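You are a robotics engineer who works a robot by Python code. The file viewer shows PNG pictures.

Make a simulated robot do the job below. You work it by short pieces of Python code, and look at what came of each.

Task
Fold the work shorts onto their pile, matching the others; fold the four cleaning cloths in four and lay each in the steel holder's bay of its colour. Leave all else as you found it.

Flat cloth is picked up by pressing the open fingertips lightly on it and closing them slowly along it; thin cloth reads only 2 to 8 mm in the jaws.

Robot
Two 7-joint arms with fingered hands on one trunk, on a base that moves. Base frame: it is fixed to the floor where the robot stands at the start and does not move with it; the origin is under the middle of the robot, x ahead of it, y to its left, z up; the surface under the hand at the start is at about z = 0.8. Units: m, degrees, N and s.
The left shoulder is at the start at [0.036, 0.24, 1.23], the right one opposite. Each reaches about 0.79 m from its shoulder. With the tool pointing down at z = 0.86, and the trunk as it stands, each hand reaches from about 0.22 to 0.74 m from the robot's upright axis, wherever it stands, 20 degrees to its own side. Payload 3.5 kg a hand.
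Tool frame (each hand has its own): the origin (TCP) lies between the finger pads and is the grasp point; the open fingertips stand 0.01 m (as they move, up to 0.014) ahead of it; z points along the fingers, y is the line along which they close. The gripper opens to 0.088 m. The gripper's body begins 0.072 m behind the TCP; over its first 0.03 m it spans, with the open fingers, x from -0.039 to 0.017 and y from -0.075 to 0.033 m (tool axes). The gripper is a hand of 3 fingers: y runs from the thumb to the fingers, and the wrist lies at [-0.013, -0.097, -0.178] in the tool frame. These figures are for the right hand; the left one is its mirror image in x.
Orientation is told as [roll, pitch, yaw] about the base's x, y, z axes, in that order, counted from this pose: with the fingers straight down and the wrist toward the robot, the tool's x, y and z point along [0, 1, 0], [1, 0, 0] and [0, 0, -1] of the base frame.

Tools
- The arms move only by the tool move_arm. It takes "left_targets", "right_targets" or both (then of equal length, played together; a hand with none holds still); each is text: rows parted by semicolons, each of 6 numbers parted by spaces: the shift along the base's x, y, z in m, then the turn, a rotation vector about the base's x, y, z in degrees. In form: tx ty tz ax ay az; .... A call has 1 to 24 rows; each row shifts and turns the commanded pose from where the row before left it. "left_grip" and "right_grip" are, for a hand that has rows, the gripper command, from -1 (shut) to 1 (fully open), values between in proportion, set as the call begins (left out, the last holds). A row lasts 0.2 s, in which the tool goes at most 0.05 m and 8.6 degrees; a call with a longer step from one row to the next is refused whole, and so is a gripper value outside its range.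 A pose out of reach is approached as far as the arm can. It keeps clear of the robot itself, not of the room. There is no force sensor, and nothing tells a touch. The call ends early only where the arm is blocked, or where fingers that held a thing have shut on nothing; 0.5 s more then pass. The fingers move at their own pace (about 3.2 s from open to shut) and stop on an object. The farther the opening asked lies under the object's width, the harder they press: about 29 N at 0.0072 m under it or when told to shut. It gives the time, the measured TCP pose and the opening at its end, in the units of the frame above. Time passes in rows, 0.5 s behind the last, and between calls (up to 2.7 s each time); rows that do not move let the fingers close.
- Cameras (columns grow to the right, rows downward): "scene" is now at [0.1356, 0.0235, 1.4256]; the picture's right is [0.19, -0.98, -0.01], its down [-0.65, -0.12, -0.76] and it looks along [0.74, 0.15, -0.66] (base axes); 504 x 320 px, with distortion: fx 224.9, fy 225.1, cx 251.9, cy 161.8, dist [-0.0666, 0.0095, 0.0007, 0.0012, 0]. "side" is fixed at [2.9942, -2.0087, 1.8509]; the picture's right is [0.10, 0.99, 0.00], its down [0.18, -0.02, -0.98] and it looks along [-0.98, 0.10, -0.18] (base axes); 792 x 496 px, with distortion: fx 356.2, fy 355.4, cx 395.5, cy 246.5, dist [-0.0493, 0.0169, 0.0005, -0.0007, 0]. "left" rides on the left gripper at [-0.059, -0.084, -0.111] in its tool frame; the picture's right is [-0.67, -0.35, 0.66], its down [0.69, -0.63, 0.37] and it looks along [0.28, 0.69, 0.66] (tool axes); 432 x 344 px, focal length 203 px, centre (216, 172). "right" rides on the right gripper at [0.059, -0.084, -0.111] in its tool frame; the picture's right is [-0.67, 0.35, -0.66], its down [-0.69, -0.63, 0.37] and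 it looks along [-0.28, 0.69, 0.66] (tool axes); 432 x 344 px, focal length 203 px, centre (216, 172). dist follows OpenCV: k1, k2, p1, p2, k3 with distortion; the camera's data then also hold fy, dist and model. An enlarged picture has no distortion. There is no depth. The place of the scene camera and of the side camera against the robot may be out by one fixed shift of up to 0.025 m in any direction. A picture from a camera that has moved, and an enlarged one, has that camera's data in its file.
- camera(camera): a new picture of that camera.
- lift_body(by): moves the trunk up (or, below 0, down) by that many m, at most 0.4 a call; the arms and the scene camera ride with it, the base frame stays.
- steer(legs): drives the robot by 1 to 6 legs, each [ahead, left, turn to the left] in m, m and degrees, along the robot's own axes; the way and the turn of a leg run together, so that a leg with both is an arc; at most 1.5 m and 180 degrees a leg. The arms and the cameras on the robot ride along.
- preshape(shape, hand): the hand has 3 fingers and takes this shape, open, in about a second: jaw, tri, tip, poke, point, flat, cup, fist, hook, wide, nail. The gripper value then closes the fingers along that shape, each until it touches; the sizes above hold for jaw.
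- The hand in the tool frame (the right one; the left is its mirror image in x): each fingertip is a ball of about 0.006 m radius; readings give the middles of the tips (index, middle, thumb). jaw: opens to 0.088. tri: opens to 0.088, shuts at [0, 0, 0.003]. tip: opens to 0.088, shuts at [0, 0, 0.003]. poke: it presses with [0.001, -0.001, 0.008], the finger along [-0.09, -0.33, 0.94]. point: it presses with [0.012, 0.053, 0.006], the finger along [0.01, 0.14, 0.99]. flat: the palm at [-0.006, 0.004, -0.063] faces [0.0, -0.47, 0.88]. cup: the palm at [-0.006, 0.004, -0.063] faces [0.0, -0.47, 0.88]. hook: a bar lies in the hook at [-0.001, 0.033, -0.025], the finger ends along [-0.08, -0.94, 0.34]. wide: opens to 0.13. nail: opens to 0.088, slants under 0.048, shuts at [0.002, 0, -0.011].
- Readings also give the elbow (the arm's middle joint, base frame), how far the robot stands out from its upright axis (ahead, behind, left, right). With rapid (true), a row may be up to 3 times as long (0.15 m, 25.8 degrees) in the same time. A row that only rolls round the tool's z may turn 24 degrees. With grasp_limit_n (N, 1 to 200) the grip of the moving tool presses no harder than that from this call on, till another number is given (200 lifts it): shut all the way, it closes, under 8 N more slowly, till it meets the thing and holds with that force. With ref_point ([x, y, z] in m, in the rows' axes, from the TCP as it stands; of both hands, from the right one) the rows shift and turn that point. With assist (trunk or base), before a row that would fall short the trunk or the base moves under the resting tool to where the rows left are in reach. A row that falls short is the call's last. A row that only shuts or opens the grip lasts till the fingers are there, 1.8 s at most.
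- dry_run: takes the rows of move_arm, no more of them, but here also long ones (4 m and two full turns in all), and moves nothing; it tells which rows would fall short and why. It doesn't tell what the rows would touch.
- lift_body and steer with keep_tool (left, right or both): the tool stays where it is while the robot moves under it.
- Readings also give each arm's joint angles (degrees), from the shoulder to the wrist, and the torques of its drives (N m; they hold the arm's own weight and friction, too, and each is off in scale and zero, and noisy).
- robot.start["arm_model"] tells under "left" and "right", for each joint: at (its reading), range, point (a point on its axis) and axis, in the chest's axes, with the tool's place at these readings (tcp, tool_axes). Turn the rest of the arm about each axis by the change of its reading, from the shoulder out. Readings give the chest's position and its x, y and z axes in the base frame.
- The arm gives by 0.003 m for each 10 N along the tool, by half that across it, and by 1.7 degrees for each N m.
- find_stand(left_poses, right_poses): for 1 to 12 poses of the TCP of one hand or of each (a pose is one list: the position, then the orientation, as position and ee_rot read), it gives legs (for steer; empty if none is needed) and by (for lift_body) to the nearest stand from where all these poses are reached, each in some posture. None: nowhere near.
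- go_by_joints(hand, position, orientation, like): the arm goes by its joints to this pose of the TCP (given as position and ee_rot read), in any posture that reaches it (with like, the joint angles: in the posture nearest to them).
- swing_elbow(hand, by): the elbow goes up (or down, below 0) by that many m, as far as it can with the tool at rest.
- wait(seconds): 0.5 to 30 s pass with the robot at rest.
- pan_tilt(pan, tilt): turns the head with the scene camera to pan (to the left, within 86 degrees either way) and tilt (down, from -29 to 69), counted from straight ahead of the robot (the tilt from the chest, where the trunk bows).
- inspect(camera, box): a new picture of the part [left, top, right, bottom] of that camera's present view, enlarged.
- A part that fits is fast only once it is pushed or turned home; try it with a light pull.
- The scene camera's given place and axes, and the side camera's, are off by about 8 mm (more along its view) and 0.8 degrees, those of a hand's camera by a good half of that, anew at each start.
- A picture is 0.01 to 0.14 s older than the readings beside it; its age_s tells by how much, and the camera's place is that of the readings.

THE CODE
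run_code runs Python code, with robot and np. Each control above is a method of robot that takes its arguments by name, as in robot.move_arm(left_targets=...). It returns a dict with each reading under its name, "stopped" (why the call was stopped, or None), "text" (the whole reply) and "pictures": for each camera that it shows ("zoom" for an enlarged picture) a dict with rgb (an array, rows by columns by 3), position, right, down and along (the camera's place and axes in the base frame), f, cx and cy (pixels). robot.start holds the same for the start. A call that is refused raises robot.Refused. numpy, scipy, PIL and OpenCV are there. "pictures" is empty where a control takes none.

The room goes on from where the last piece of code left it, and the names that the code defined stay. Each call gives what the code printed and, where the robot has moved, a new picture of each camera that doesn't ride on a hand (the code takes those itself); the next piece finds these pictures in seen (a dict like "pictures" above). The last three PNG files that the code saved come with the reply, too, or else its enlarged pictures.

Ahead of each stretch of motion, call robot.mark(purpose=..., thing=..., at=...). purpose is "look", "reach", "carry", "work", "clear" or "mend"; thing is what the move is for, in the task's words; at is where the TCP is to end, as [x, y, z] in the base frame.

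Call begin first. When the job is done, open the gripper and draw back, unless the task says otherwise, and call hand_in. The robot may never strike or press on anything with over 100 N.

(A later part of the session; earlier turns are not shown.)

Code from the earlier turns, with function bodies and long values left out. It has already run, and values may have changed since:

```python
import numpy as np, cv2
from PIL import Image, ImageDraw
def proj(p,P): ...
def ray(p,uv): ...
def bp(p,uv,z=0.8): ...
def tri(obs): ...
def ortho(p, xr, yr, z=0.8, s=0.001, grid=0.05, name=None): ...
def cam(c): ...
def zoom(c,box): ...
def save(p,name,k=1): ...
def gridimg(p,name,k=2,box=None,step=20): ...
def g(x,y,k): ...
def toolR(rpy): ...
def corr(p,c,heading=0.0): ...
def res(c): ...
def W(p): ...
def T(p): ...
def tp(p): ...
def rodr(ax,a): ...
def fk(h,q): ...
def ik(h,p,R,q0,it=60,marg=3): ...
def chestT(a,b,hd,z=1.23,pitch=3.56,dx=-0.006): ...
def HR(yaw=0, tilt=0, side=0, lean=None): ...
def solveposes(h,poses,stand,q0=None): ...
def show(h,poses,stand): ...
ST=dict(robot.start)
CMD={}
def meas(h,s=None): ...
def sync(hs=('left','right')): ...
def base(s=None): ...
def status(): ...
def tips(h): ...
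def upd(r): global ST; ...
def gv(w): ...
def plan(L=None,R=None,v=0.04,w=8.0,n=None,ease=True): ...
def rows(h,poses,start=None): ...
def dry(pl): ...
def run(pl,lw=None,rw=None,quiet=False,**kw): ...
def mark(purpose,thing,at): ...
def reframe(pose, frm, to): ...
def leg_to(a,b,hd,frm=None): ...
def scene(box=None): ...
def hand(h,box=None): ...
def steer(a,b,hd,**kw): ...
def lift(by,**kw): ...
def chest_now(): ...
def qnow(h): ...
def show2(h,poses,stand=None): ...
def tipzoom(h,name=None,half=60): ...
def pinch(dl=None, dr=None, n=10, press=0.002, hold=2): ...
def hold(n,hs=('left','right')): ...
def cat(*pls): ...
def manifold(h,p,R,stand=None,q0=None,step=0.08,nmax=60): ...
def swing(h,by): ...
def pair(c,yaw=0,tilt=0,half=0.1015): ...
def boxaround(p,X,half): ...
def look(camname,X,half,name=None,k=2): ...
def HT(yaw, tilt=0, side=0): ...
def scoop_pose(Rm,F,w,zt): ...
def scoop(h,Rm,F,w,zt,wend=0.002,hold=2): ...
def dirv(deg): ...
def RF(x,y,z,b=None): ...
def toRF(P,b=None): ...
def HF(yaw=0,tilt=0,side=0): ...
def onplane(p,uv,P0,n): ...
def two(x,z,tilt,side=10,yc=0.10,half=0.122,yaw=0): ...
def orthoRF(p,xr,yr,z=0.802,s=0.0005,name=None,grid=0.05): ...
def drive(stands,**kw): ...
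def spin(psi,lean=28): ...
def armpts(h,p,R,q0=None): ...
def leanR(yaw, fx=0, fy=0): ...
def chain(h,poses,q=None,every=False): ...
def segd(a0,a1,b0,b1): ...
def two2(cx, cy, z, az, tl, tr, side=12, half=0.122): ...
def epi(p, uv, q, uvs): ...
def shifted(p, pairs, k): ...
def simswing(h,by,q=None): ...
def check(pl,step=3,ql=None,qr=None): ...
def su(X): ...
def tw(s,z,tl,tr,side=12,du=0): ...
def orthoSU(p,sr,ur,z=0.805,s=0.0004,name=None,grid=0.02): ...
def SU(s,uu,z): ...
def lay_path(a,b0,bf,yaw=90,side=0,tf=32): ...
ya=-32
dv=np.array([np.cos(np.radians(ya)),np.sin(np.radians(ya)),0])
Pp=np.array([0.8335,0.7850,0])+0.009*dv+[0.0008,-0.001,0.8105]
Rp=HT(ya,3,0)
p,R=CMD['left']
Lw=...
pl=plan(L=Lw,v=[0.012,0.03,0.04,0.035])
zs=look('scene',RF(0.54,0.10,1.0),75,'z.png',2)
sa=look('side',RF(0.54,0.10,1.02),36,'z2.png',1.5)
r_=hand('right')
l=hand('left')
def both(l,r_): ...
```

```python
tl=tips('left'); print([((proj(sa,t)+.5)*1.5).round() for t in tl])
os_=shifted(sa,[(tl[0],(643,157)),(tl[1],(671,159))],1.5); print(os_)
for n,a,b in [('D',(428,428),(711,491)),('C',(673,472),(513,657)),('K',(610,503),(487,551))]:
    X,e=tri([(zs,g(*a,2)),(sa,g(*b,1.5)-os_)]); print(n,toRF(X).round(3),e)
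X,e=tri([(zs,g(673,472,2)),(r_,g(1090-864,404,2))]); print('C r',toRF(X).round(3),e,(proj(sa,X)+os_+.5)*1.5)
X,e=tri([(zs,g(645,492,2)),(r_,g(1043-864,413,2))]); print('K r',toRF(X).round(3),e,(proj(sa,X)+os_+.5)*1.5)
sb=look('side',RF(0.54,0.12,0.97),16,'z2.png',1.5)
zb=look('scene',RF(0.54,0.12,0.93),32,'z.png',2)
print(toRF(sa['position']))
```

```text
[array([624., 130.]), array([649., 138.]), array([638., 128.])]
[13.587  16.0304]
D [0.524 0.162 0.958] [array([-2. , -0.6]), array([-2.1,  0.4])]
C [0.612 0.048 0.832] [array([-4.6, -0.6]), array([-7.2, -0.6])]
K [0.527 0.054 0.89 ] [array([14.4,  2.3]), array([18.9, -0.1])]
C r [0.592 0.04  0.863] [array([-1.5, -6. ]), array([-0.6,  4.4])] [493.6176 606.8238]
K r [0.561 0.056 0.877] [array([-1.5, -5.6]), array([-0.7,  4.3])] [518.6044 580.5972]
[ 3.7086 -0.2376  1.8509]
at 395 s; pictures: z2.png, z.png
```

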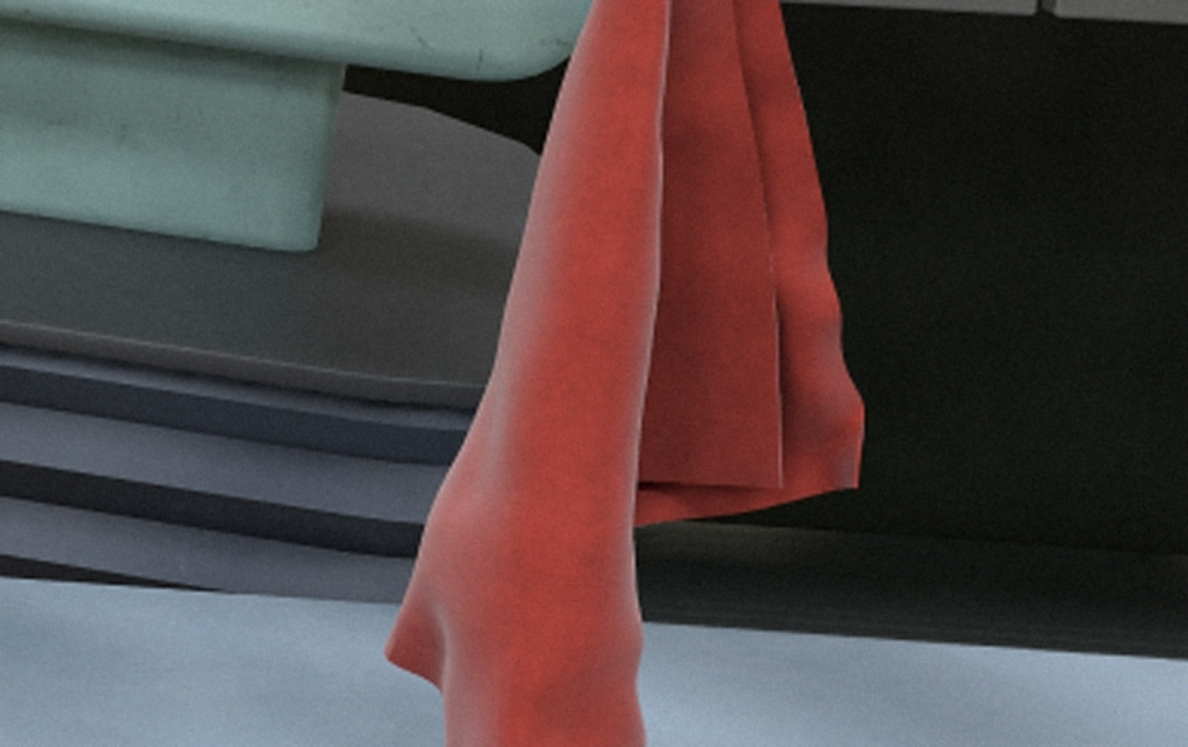

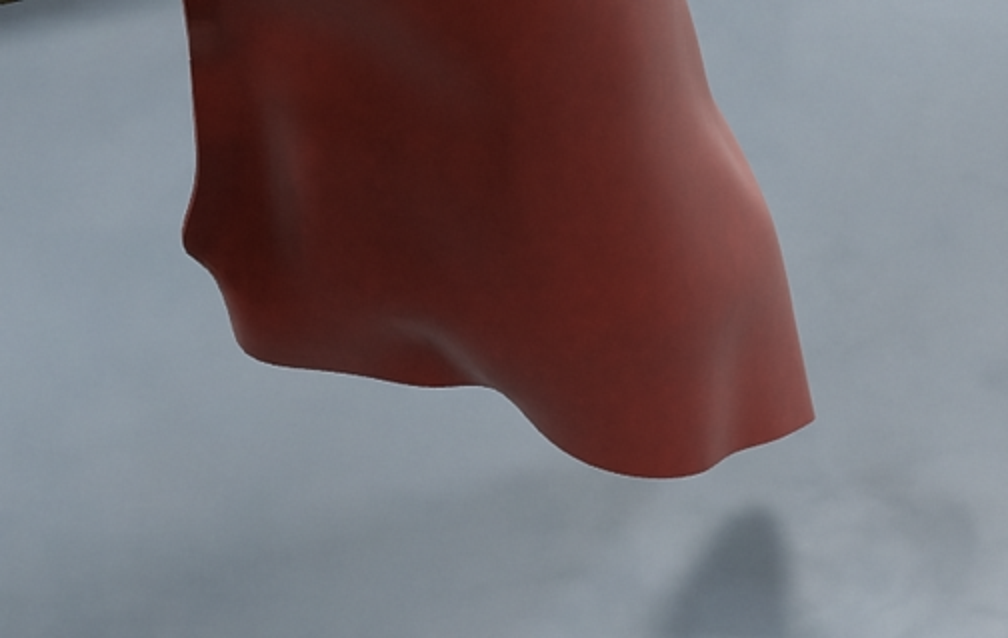

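```python
c,Rc=chest_now()
Lw=[(RF(0.51,0.11,1.21),HF(-25,6,0)),(RF(0.475,0.125,1.21),HF(-85,0,6)),(RF(0.46,0.135,1.21),HF(-132,-6,16))]
pl=plan(L=Lw,w=7); r=dry(pl); _=check(pl,4)
```

```text
22 rows; dry: left hand would fall short: row 20, 21, 22 (row 20: joint 5 at its end (1 is at the shoulder); short by 0.002 m and 5.0 degrees; another posture of the arm reaches the last pose; with assist the robot looks for a place from which the rows are in reach)
left fingertips at the last pose, as now bent (base frame): [[0.716, 0.334, 1.211], [0.705, 0.316, 1.209], [0.702, 0.325, 1.212]]
0 d 0.357 arms 0.42 L 0.000 [109.  66. -62. 116.  90. -95. 107.] [0.3  0.41 1.26] R 0.000 [ 36.  66. -15. 113.  98. -56.  64.] [ 0.2  -0.5   1.04]
4 d 0.365 arms 0.42 L 0.000 [109.  67. -58. 106. 114. -93.  73.] [0.3  0.41 1.27] R 0.000 [ 36.  66. -15. 113.  98. -56.  64.] [ 0.2  -0.5   1.04]
8 d 0.372 arms 0.43 L 0.000 [102.  68. -49. 103. 127. -91.  41.] [0.3  0.42 1.24] R 0.000 [ 36.  66. -15. 113.  98. -56.  64.] [ 0.2  -0.5   1.04]
12 d 0.379 arms 0.44 L 0.000 [  98.   65.  -44.   96.  144. -100.   14.] [0.31 0.42 1.23] R 0.000 [ 36.  66. -15. 113.  98. -56.  64.] [ 0.2  -0.5   1.04]
16 d 0.385 arms 0.44 L 0.000 [  97.   61.  -40.   90.  158. -112.   -6.] [0.32 0.4  1.22] R 0.000 [ 36.  66. -15. 113.  98. -56.  64.] [ 0.2  -0.5   1.04]
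20 d 0.391 arms 0.45 L 0.044 [  86.   52.  -20.   89.  161. -133.  -13.] [0.34 0.39 1.17] R 0.000 [ 36.  66. -15. 113.  98. -56.  64.] [ 0.2  -0.5   1.04]
21 d 0.392 arms 0.46 L 0.051 [  85.   52.  -20.   89.  161. -133.  -16.] [0.34 0.39 1.16] R 0.000 [ 36.  66. -15. 113.  98. -56.  64.] [ 0.2  -0.5   1.04]
at 395 s; pictures: scene, side
```

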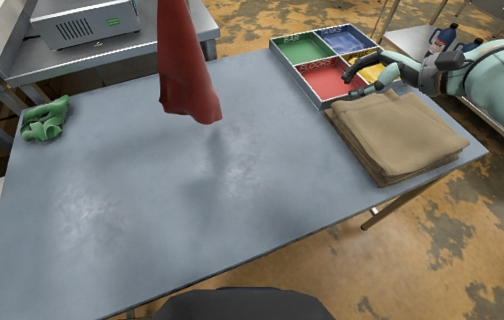

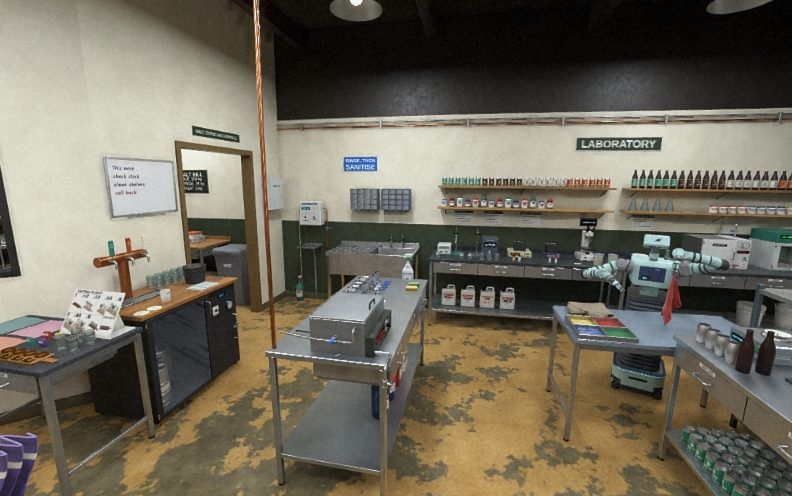

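```python
for end in [((0.47,0.10,1.21),(-130,-14,24)),((0.47,0.10,1.21),(-130,-18,20)),((0.47,0.07,1.21),(-130,-12,30))]:
    Lw=[(RF(0.515,0.10,1.21),HF(-25,6,0)),(RF(0.485,0.10,1.21),HF(-82,-4,10)),(RF(*end[0]),HF(*end[1]))]
    pl=plan(L=Lw,w=7); r=dry(pl); _=check(pl,30)
```

```text
22 rows; dry: every row is in reach
left fingertips at the last pose, as now bent (base frame): [[0.702, 0.301, 1.211], [0.692, 0.283, 1.21], [0.687, 0.291, 1.211]]
0 d 0.357 arms 0.42 L 0.000 [109.  66. -62. 116.  90. -95. 107.] [0.3  0.41 1.26] R 0.000 [ 36.  66. -15. 113.  98. -56.  64.] [ 0.2  -0.5   1.04]
21 d 0.360 arms 0.42 L 0.000 [  97.   54.  -37.   93.  155. -120.  -26.] [0.34 0.38 1.22] R 0.000 [ 36.  66. -15. 113.  98. -56.  64.] [ 0.2  -0.5   1.04]
22 rows; dry: every row is in reach
left fingertips at the last pose, as now bent (base frame): [[0.702, 0.301, 1.212], [0.692, 0.283, 1.209], [0.687, 0.291, 1.211]]
0 d 0.357 arms 0.42 L 0.000 [109.  66. -62. 116.  90. -95. 107.] [0.3  0.41 1.26] R 0.000 [ 36.  66. -15. 113.  98. -56.  64.] [ 0.2  -0.5   1.04]
21 d 0.360 arms 0.42 L 0.000 [ 101.   53.  -41.   91.  157. -124.  -22.] [0.34 0.37 1.23] R 0.000 [ 36.  66. -15. 113.  98. -56.  64.] [ 0.2  -0.5   1.04]
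22 rows; dry: every row is in reach
left fingertips at the last pose, as now bent (base frame): [[0.683, 0.278, 1.211], [0.673, 0.26, 1.211], [0.668, 0.269, 1.212]]
0 d 0.357 arms 0.42 L 0.000 [109.  66. -62. 116.  90. -95. 107.] [0.3  0.41 1.26] R 0.000 [ 36.  66. -15. 113.  98. -56.  64.] [ 0.2  -0.5   1.04]
21 d 0.336 arms 0.40 L 0.000 [  95.   51.  -33.   96.  148. -113.  -28.] [0.35 0.37 1.2 ] R 0.000 [ 36.  66. -15. 113.  98. -56.  64.] [ 0.2  -0.5   1.04]
at 395 s; pictures: scene, side
```

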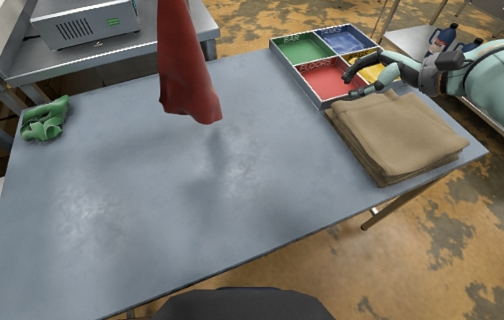

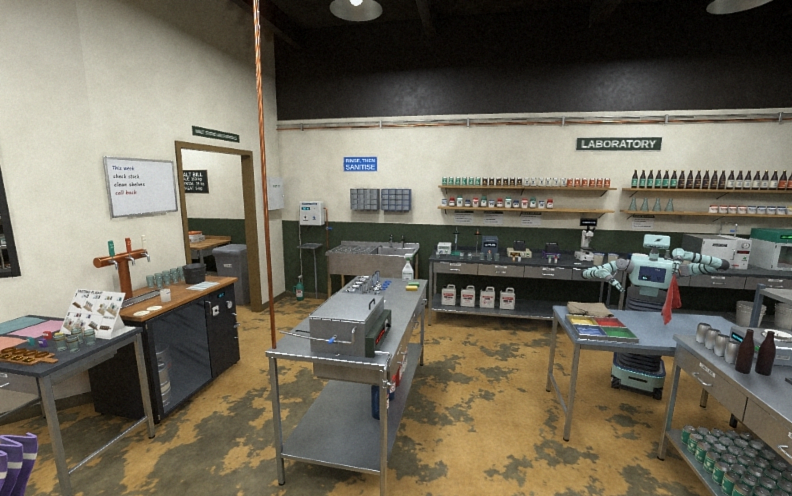

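```python
Lw=[(RF(0.515,0.10,1.21),HF(-25,6,0)),(RF(0.485,0.10,1.21),HF(-82,-4,10)),(RF(0.47,0.09,1.21),HF(-130,-13,25))]
pl=plan(L=Lw,w=7)
mark('work','red cloth',Lw[-1][0])
run(pl)
zs=look('scene',RF(0.47,0.09,1.0),75,'z.png',2)
sa=look('side',RF(0.47,0.09,1.02),36,'z2.png',1.5)
r_=hand('right'); l=hand('left'); both(l,r_)
```

```text
t 400.6 base [  0.099   0.571 -21.6  ] chest z 1.138 stopped None
  left [0.5689 0.4808 1.2099] off [-0.1 -0.6 -0.1] 0.2deg w 0.0 elbow [0.554 0.79  1.214] q [97.5, 53.0, -36.0, 92.9, 154.3, -118.5, -25.3]
  right [0.5108 0.1906 1.0206] off [-1.  -0.   0.5] 0.1deg w 0.0275 elbow [0.095 0.036 1.041] q [35.1, 67.1, -14.1, 113.8, 98.7, -55.7, 64.3]
at 404 s; pictures: scene, side, z.png, z2.png, m.png
```

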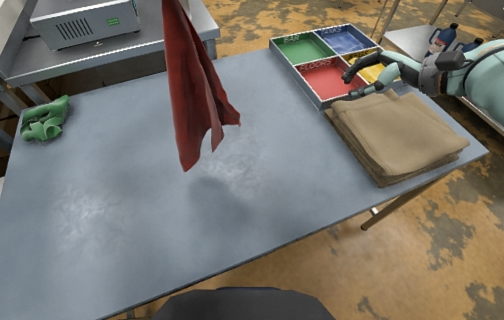

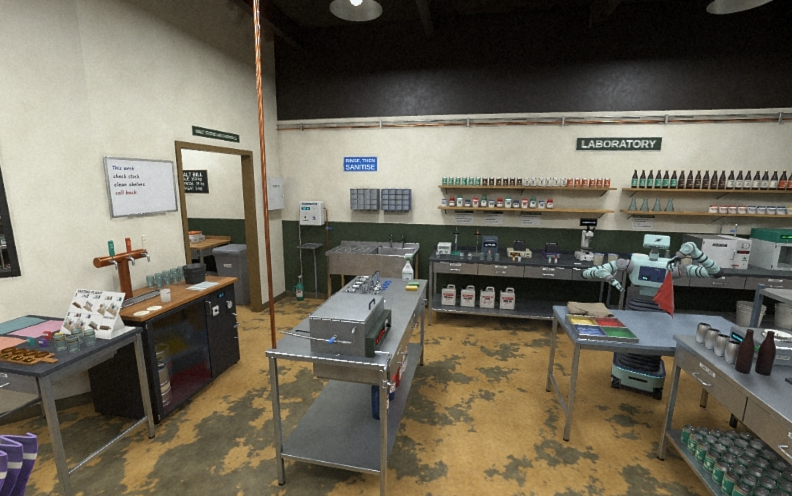

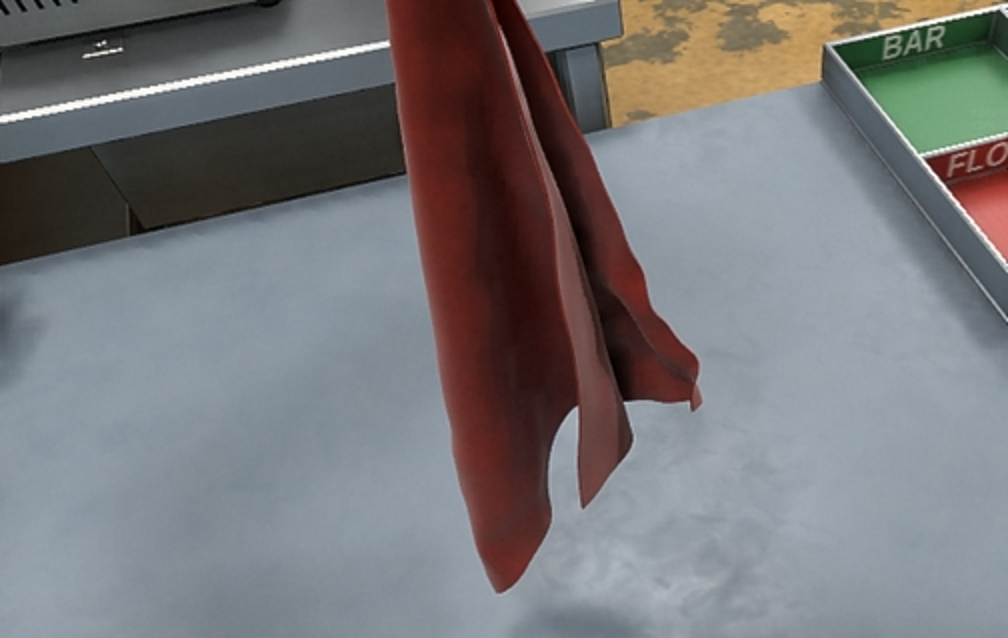

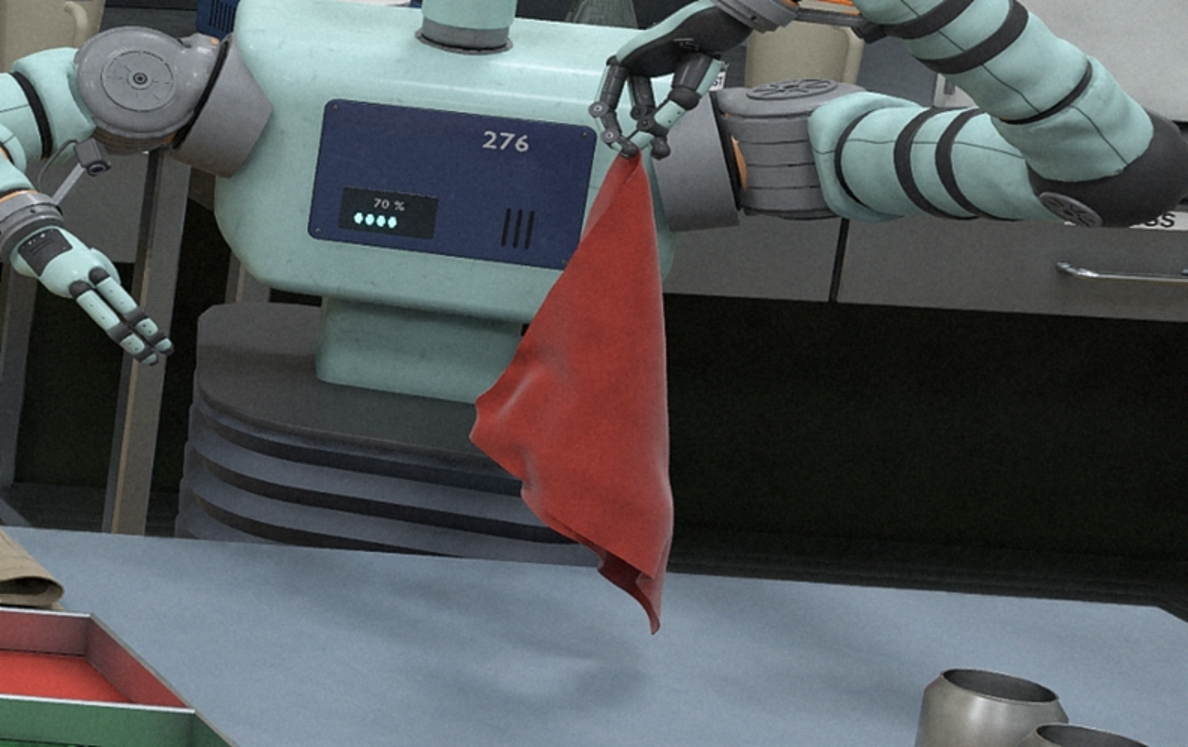

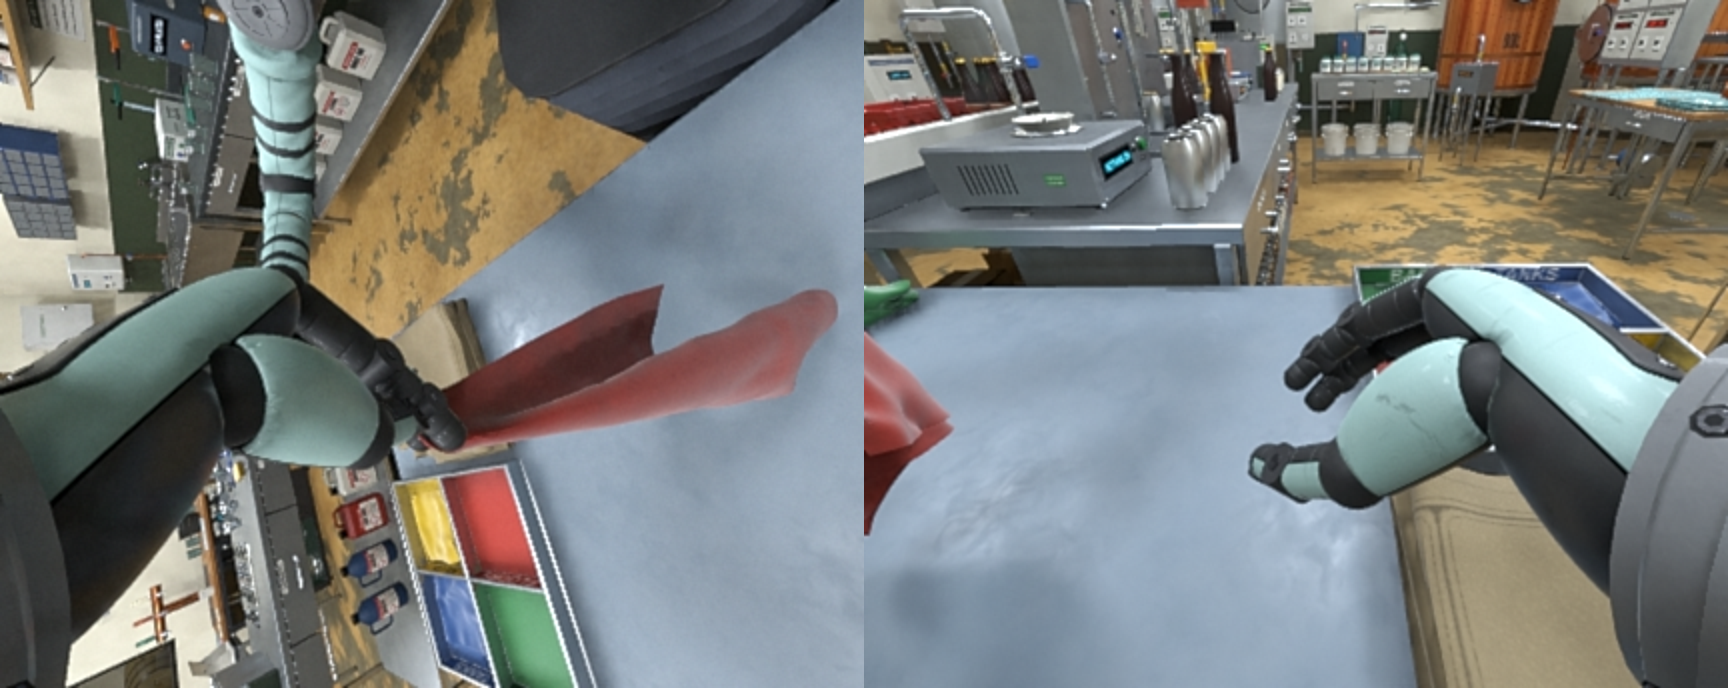

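```python
X,e=tri([(zs,g(697,410,2)),(r_,g(953-864,427,2))]); print('D',toRF(X).round(3),e)
XB,e=tri([(zs,g(583,508,2)),(l,g(663,285,2))]); print('B',toRF(XB).round(3),e)
zb=look('scene',X,22,'z.png',2); rb=look('right',X,40,'r.png',2); sb=look('side',X,12,'z2.png',1.5)
print(ST['left_fingertips'])
```

```text
D [0.493 0.017 0.94 ] [array([ -2.8, -10.5]), array([-2.1,  9.4])]
B [0.416 0.062 0.946] [array([ 4.1, -3.7]), array([ 2.8, -2.2])]
[[-0.0038, -0.0085, -0.0009], [0.0111, 0.0035, 0.0039], [0.0018, 0.0073, -0.0022]]
at 404 s; pictures: z.png, r.png, z2.png
```

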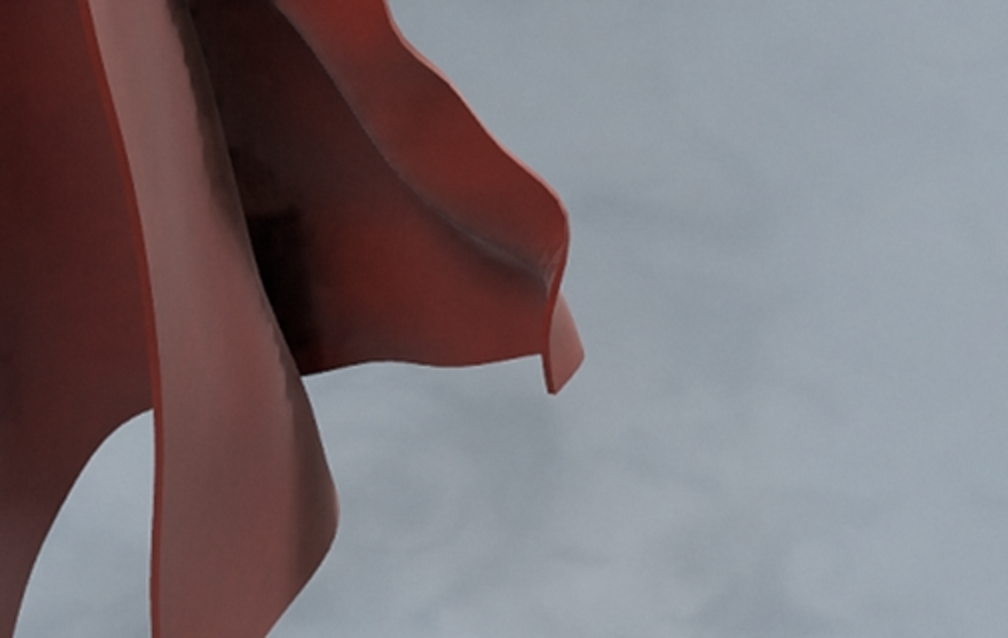

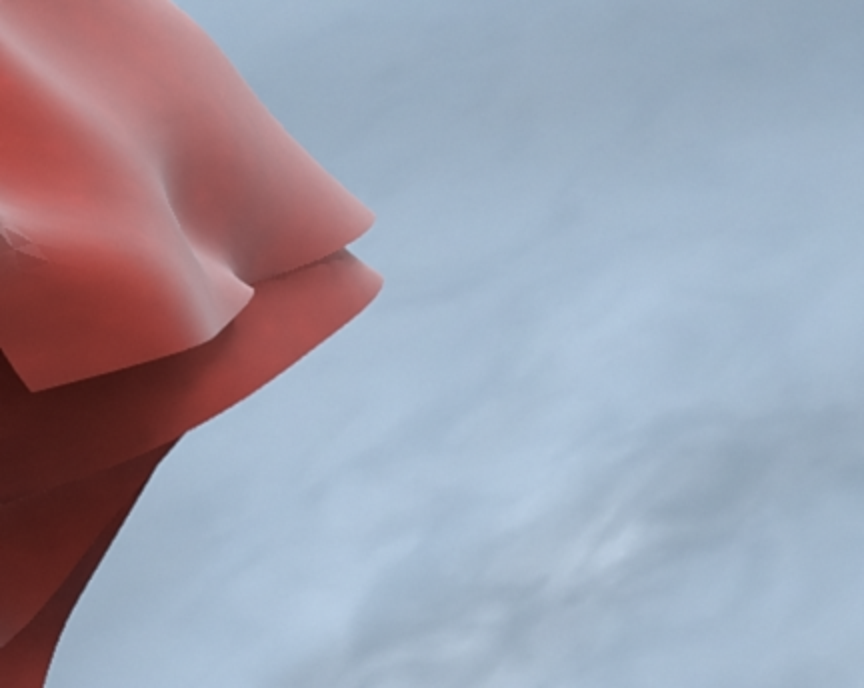

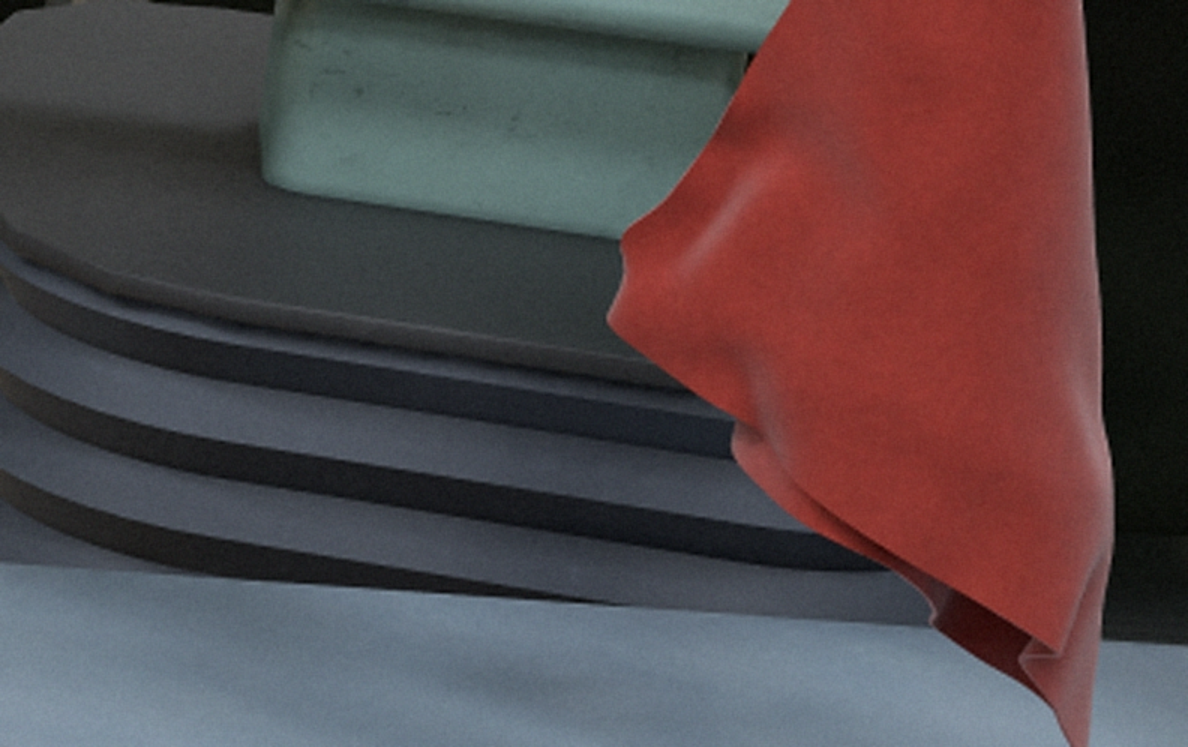

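```python
c,Rc=chest_now()
Lw=[(RF(0.50,0.105,1.225),HF(-92,-13,24)),(RF(0.53,0.12,1.24),HF(-52,-12,20))]
Rw=[(RF(0.53,-0.13,1.01),HF(0,3,62)),(RF(0.54,-0.035,0.995),HF(-8,0,77))]
pl=plan(L=Lw,R=Rw,w=7); r=dry(pl); ql,qr=check(pl,4)
P=fk('right',qr)[2]@Rc.T+c; print('R elbow',P[3].round(2))
if 'every row is in reach' in r['text'] and P[3][2]>0.91:
    mark('reach','red cloth',RF(0.548,0.07,0.99))
    run(pl,rw=0.036)
    Bg=RF(0.548,0.062,0.98)
    zs=look('scene',Bg,45,'z.png',2)
    sa=look('side',Bg,20,'z2.png',1.5)
    r_=hand('right'); l=hand('left'); both(l,r_)
```

```text
13 rows; dry: every row is in reach
left fingertips at the last pose, as now bent (base frame): [[0.749, 0.281, 1.241], [0.765, 0.269, 1.239], [0.755, 0.264, 1.241]]
right fingertips at the last pose, as now bent (base frame): [[0.678, 0.137, 1.0], [0.676, 0.135, 0.986], [0.65, 0.164, 0.995]]
0 d 0.349 arms 0.41 L 0.000 [  97.   54.  -36.   93.  152. -117.  -24.] [0.34 0.37 1.21] R 0.000 [ 36.  66. -15. 113.  97. -55.  65.] [ 0.2  -0.5   1.03]
4 d 0.327 arms 0.39 L 0.000 [ 102.   56.  -42.   94.  140. -111.   -4.] [0.33 0.38 1.24] R 0.000 [ 36.  58. -18. 115.  86. -50.  75.] [ 0.21 -0.47  1.  ]
8 d 0.306 arms 0.36 L 0.000 [ 110.   57.  -51.   92.  132. -111.   18.] [0.33 0.37 1.27] R 0.000 [ 35.  45. -20. 116.  70. -47.  87.] [ 0.22 -0.43  0.95]
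12 d 0.290 arms 0.35 L 0.000 [ 117.   56.  -61.   86.  130. -114.   38.] [0.32 0.35 1.29] R 0.000 [ 33.  30. -22. 114.  54. -46.  95.] [ 0.22 -0.37  0.9 ]
R elbow [0.17 0.15 0.9 ]
at 404 s; pictures: scene, side
```

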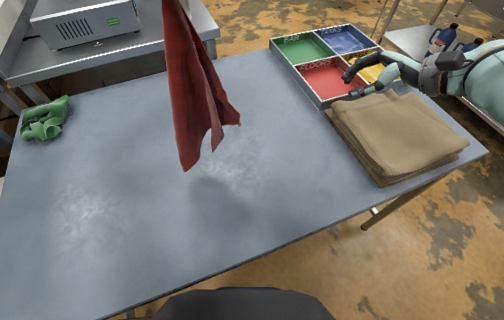

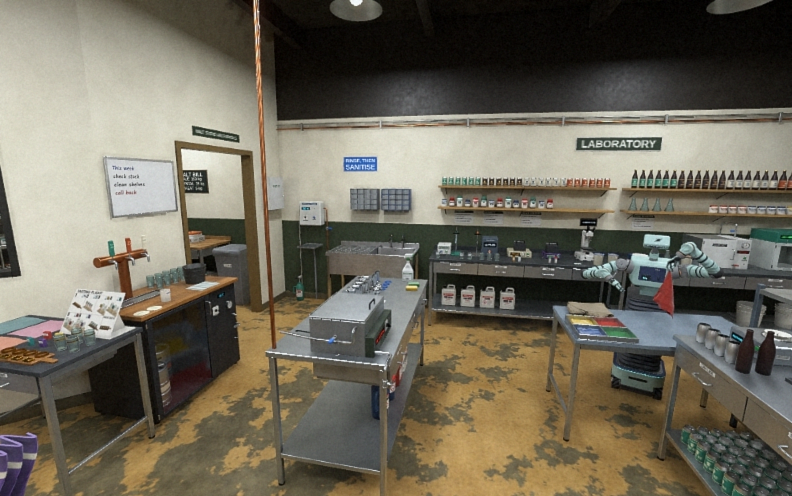

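```python
mark('reach','red cloth',RF(0.548,0.07,0.99))
run(pl,rw=0.036)
Bg=RF(0.548,0.062,0.98)
zs=look('scene',Bg,45,'z.png',2)
sa=look('side',Bg,20,'z2.png',1.5)
r_=hand('right'); l=hand('left'); both(l,r_)
```

```text
t 407.3 base [  0.099   0.571 -21.6  ] chest z 1.138 stopped None
  left [0.6367 0.4872 1.2398] off [ 0.8 -0.  -0.2] 0.2deg w 0.0 elbow [0.525 0.782 1.298] q [118.0, 55.8, -62.1, 85.8, 130.5, -113.2, 38.3]
  right [0.587  0.3401 0.9955] off [-1.1  0.6  0.5] 0.3deg w 0.0365 elbow [0.167 0.148 0.906] q [33.4, 31.2, -21.9, 114.4, 54.0, -45.8, 95.4]
at 411 s; pictures: scene, side, z.png, z2.png, m.png
```

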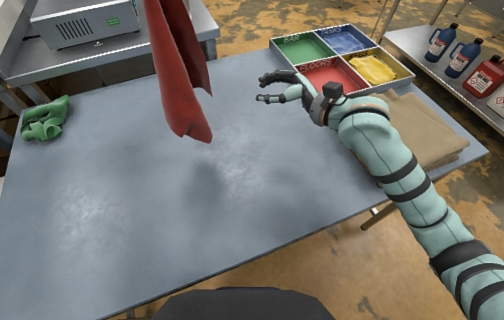

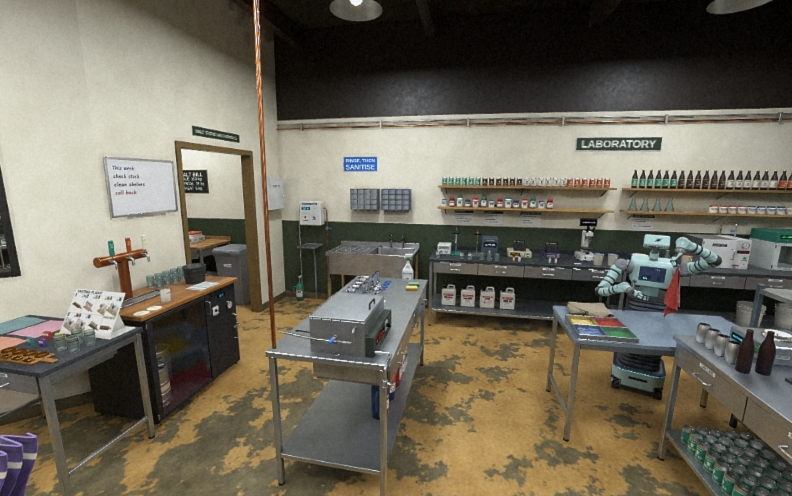

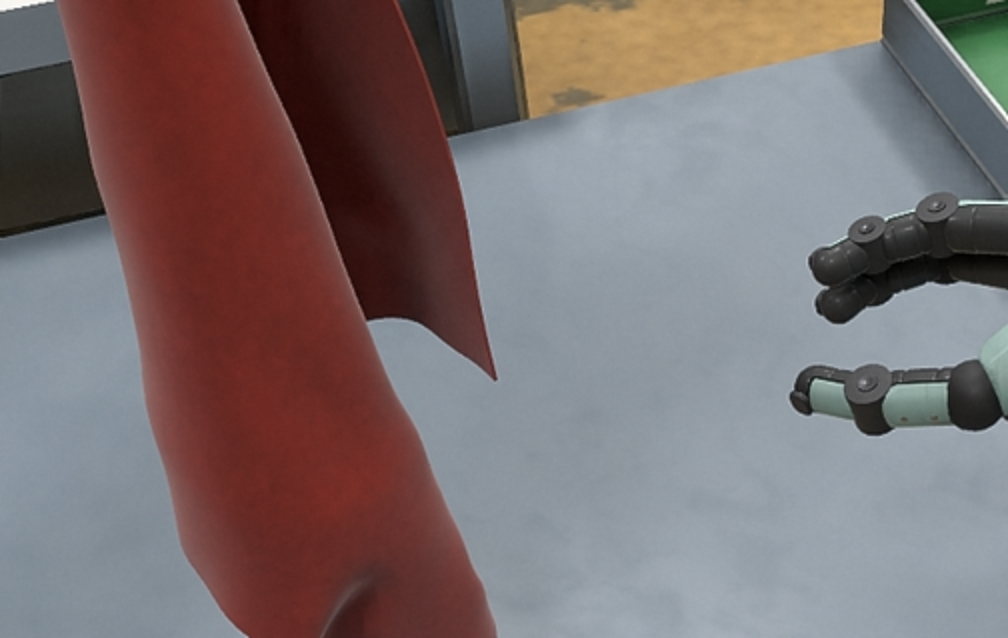

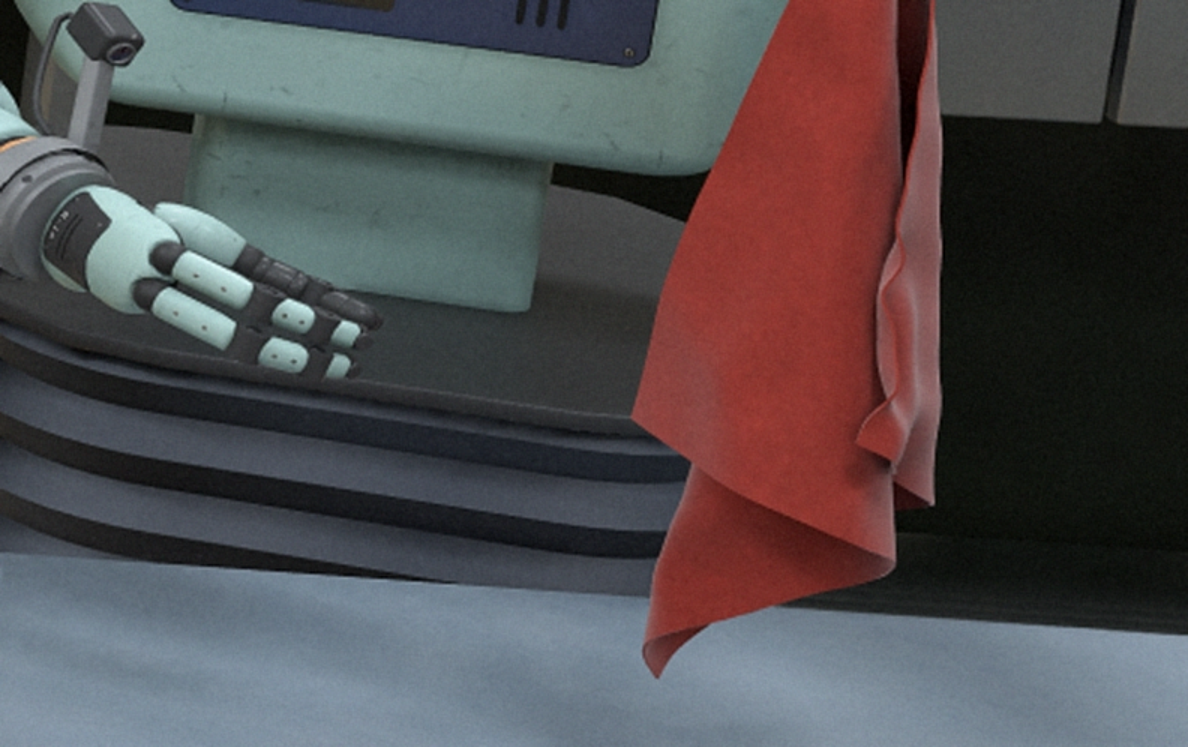

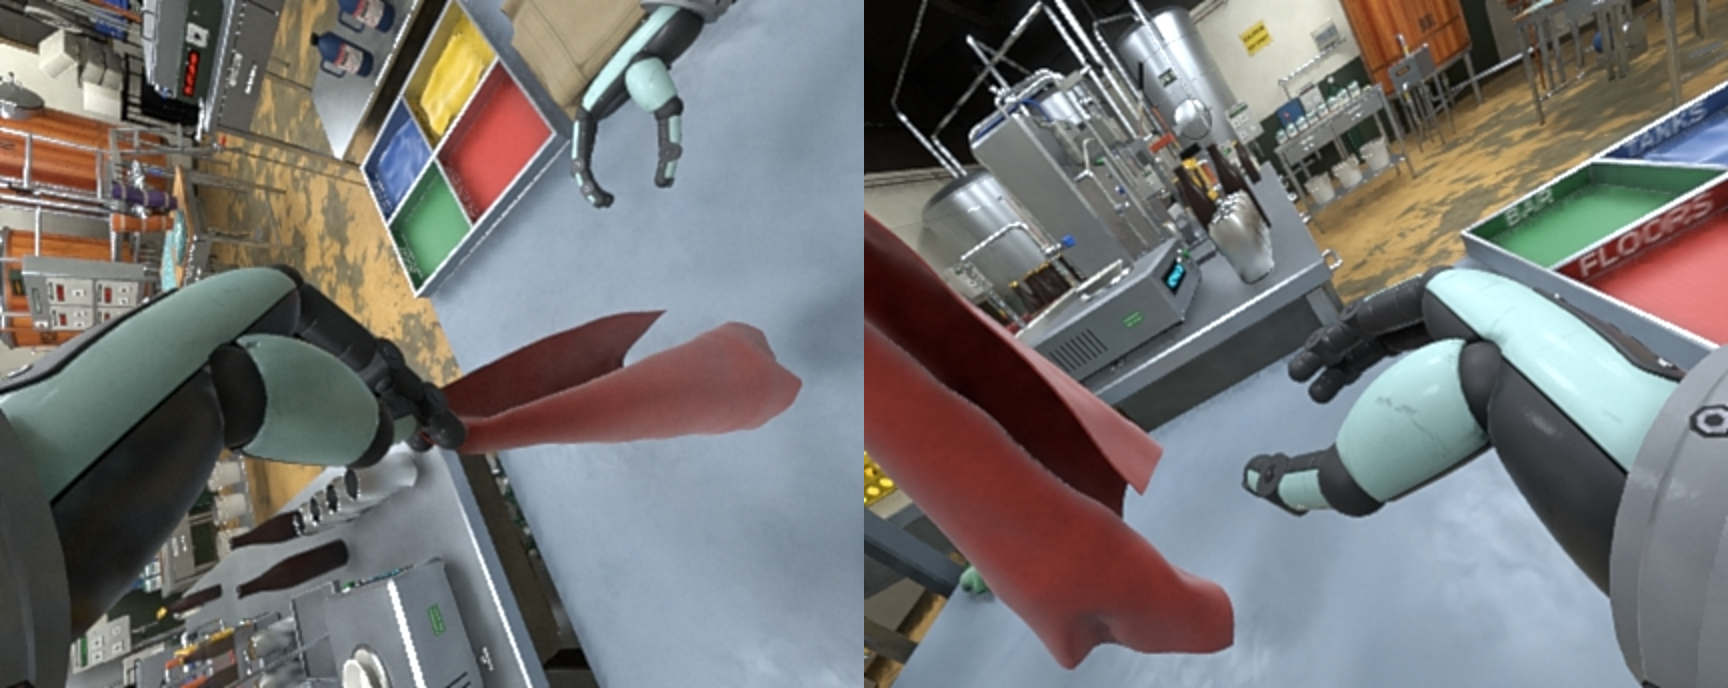

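```python
X,e=tri([(r_,g(1142-864,494,2)),(l,g(666,310,2))]); print('B',toRF(X).round(4),e)
zb=look('scene',X,22,'z.png',2); rb=look('right',X,45); lb=look('left',X,45); both(lb,rb); sb=look('side',X+[0,-0.03,0],12,'z2.png',1.5)
tr=tips('right')
for nm,p,k in (('side',sb,1.5),('left',l,2),('scene',zs,2)): print(nm,[((proj(p,t)+.5)*k).round() for t in tr])
```

```text
B [0.537  0.0671 0.9741] [array([ 0.6, -1.5]), array([1.1, 0. ])]
side [array([338., 283.]), array([322., 319.]), array([349., 254.])]
left [array([601., 202.]), array([608., 202.]), array([665., 181.])]
scene [array([831., 254.]), array([838., 290.]), array([818., 375.])]
at 411 s; pictures: z.png, m.png, z2.png
```

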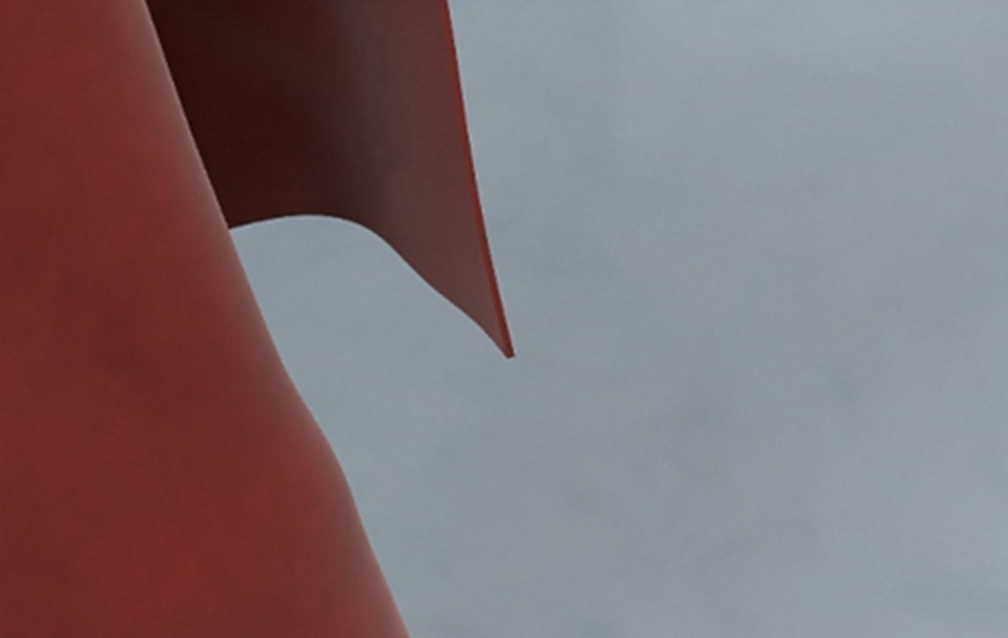

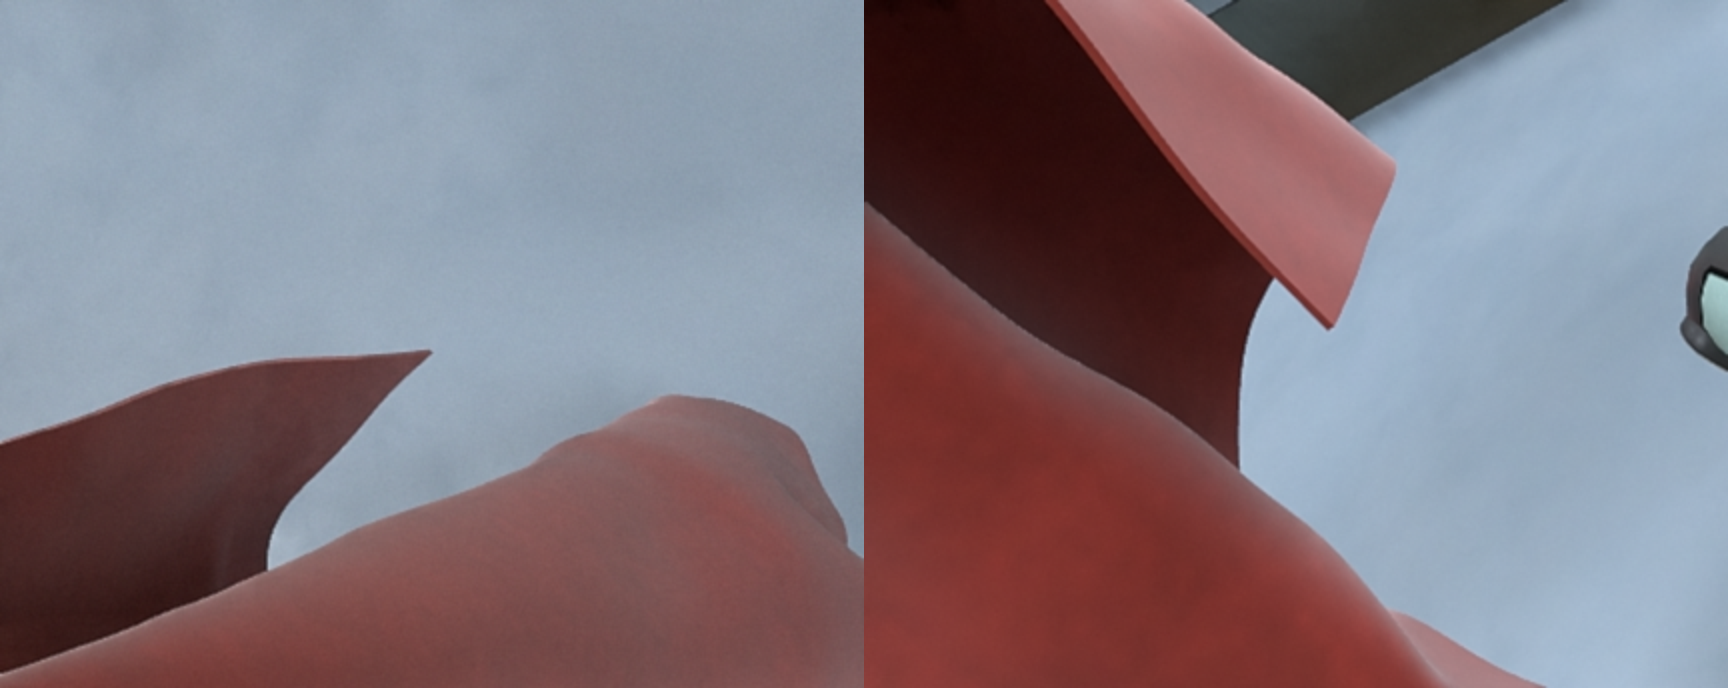

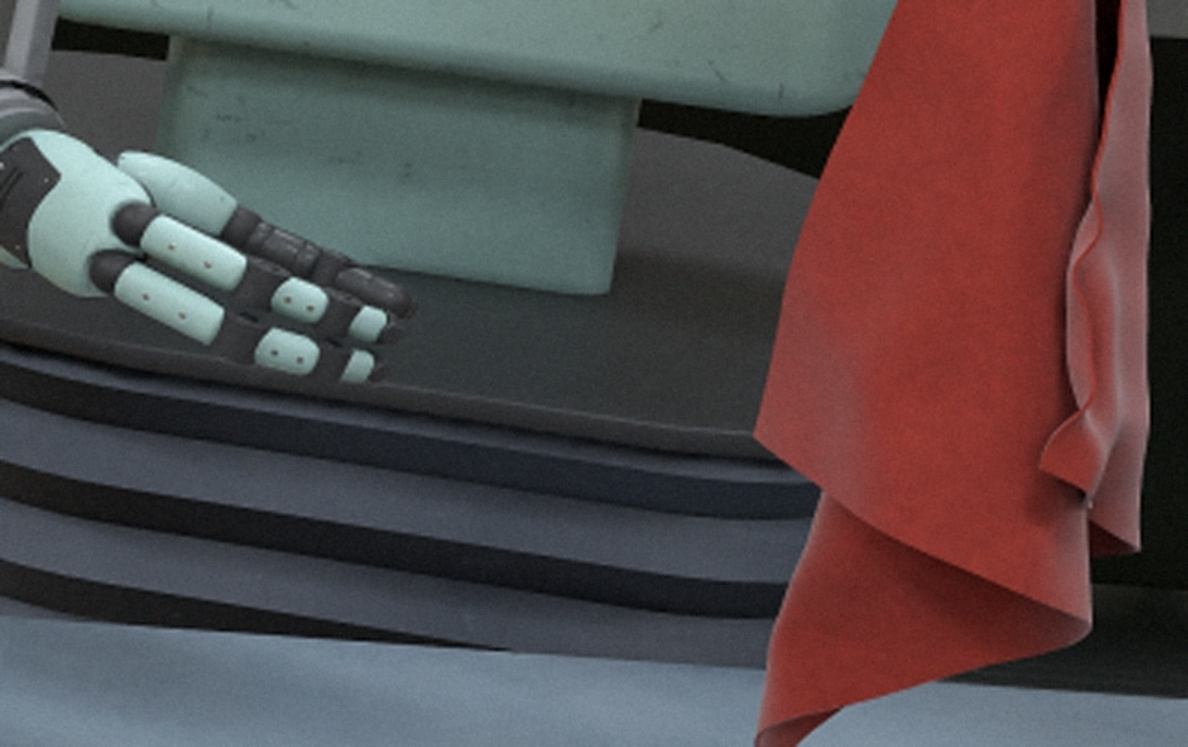

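```python
Bt,e=tri([(lb,g(431,351,2)),(rb,g(1330-864,328,2))]); print('tip',toRF(Bt).round(4),e)
low=[g(*v,2) for v in [(431,351),(385,397),(345,450),(300,495),(272,535),(267,570)]]
for b in [(1352,275),(1372,218),(1394,165)]:
    P,e=epi(rb,g(b[0]-864,b[1],2),lb,low); print('low',toRF(P).round(4),round(e,1))
up=[g(*v,2) for v in [(431,351),(350,356),(270,361),(160,386),(0,442)]]
for b in [(1275,277),(1200,195),(1130,105),(1050,3)]:
    P,e=epi(rb,g(b[0]-864,b[1],2),lb,up); print('up',toRF(P).round(4),round(e,1))
os_=shifted(sb,[(tr[0],(384,327)),(tr[1],(368,365)),(tr[2],(397,300))],1.5)
print('side pred',(proj(sb,Bt)+os_+.5)*1.5,'seen (754,435)')
```

```text
tip [0.5399 0.0666 0.9723] [array([-4.5, -0.4]), array([-2.8,  6.5])]
low [0.557  0.0798 0.9664] 0.0
low [0.5727 0.0907 0.9623] 0.3
low [0.5883 0.0998 0.959 ] 6.9
up [0.5421 0.0673 0.9834] 0.4
up [0.5436 0.0677 0.9986] 0.0
up [0.5462 0.0679 1.0133] 0.4
up [0.5493 0.0688 1.0291] 0.6
side pred [756.0265 443.3154] seen (754,435)
at 411 s; pictures: none, as the robot has not moved
```

```python
c,Rc=chest_now()
Rg=HF(-42,0,80); tg=RF(0.552,0.075,0.987)
Rw=[(RF(0.518,0.035,0.993),HF(-34,0,79)),(tg,Rg)]
pl=plan(R=Rw,v=[0.03,0.018]); r=dry(pl); ql,qr=check(pl,3)
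P=fk('right',qr)[2]@Rc.T+c; print('R elbow',P[3].round(2),'wrist',P[5].round(2))
```

```text
8 rows; dry: every row is in reach
right fingertips at the last pose, as now bent (base frame): [[0.749, 0.203, 0.992], [0.746, 0.202, 0.978], [0.739, 0.251, 0.987]]
0 d 0.284 arms 0.35 L 0.000 [ 118.   56.  -62.   86.  130. -113.   38.] [0.32 0.35 1.3 ] R 0.000 [ 32.  25. -21. 116.  45. -50. 100.] [ 0.21 -0.34  0.89]
3 d 0.262 arms 0.32 L 0.000 [ 118.   56.  -62.   86.  130. -113.   38.] [0.32 0.35 1.3 ] R 0.000 [ 22.  -5. -27. 119.  -0. -61. 114.] [ 0.15 -0.2   0.85]
6 d 0.257 arms 0.31 L 0.000 [ 118.   56.  -62.   86.  130. -113.   38.] [0.32 0.35 1.3 ] R 0.000 [ 24. -16. -28. 107. -21. -57. 122.] [ 0.15 -0.14  0.86]
7 d 0.258 arms 0.31 L 0.000 [ 118.   56.  -62.   86.  130. -113.   38.] [0.32 0.35 1.3 ] R 0.000 [ 25. -17. -27. 104. -24. -56. 123.] [ 0.15 -0.13  0.87]
R elbow [0.19 0.39 0.87] wrist [0.44 0.45 1.01]
at 411 s; pictures: scene, side
```

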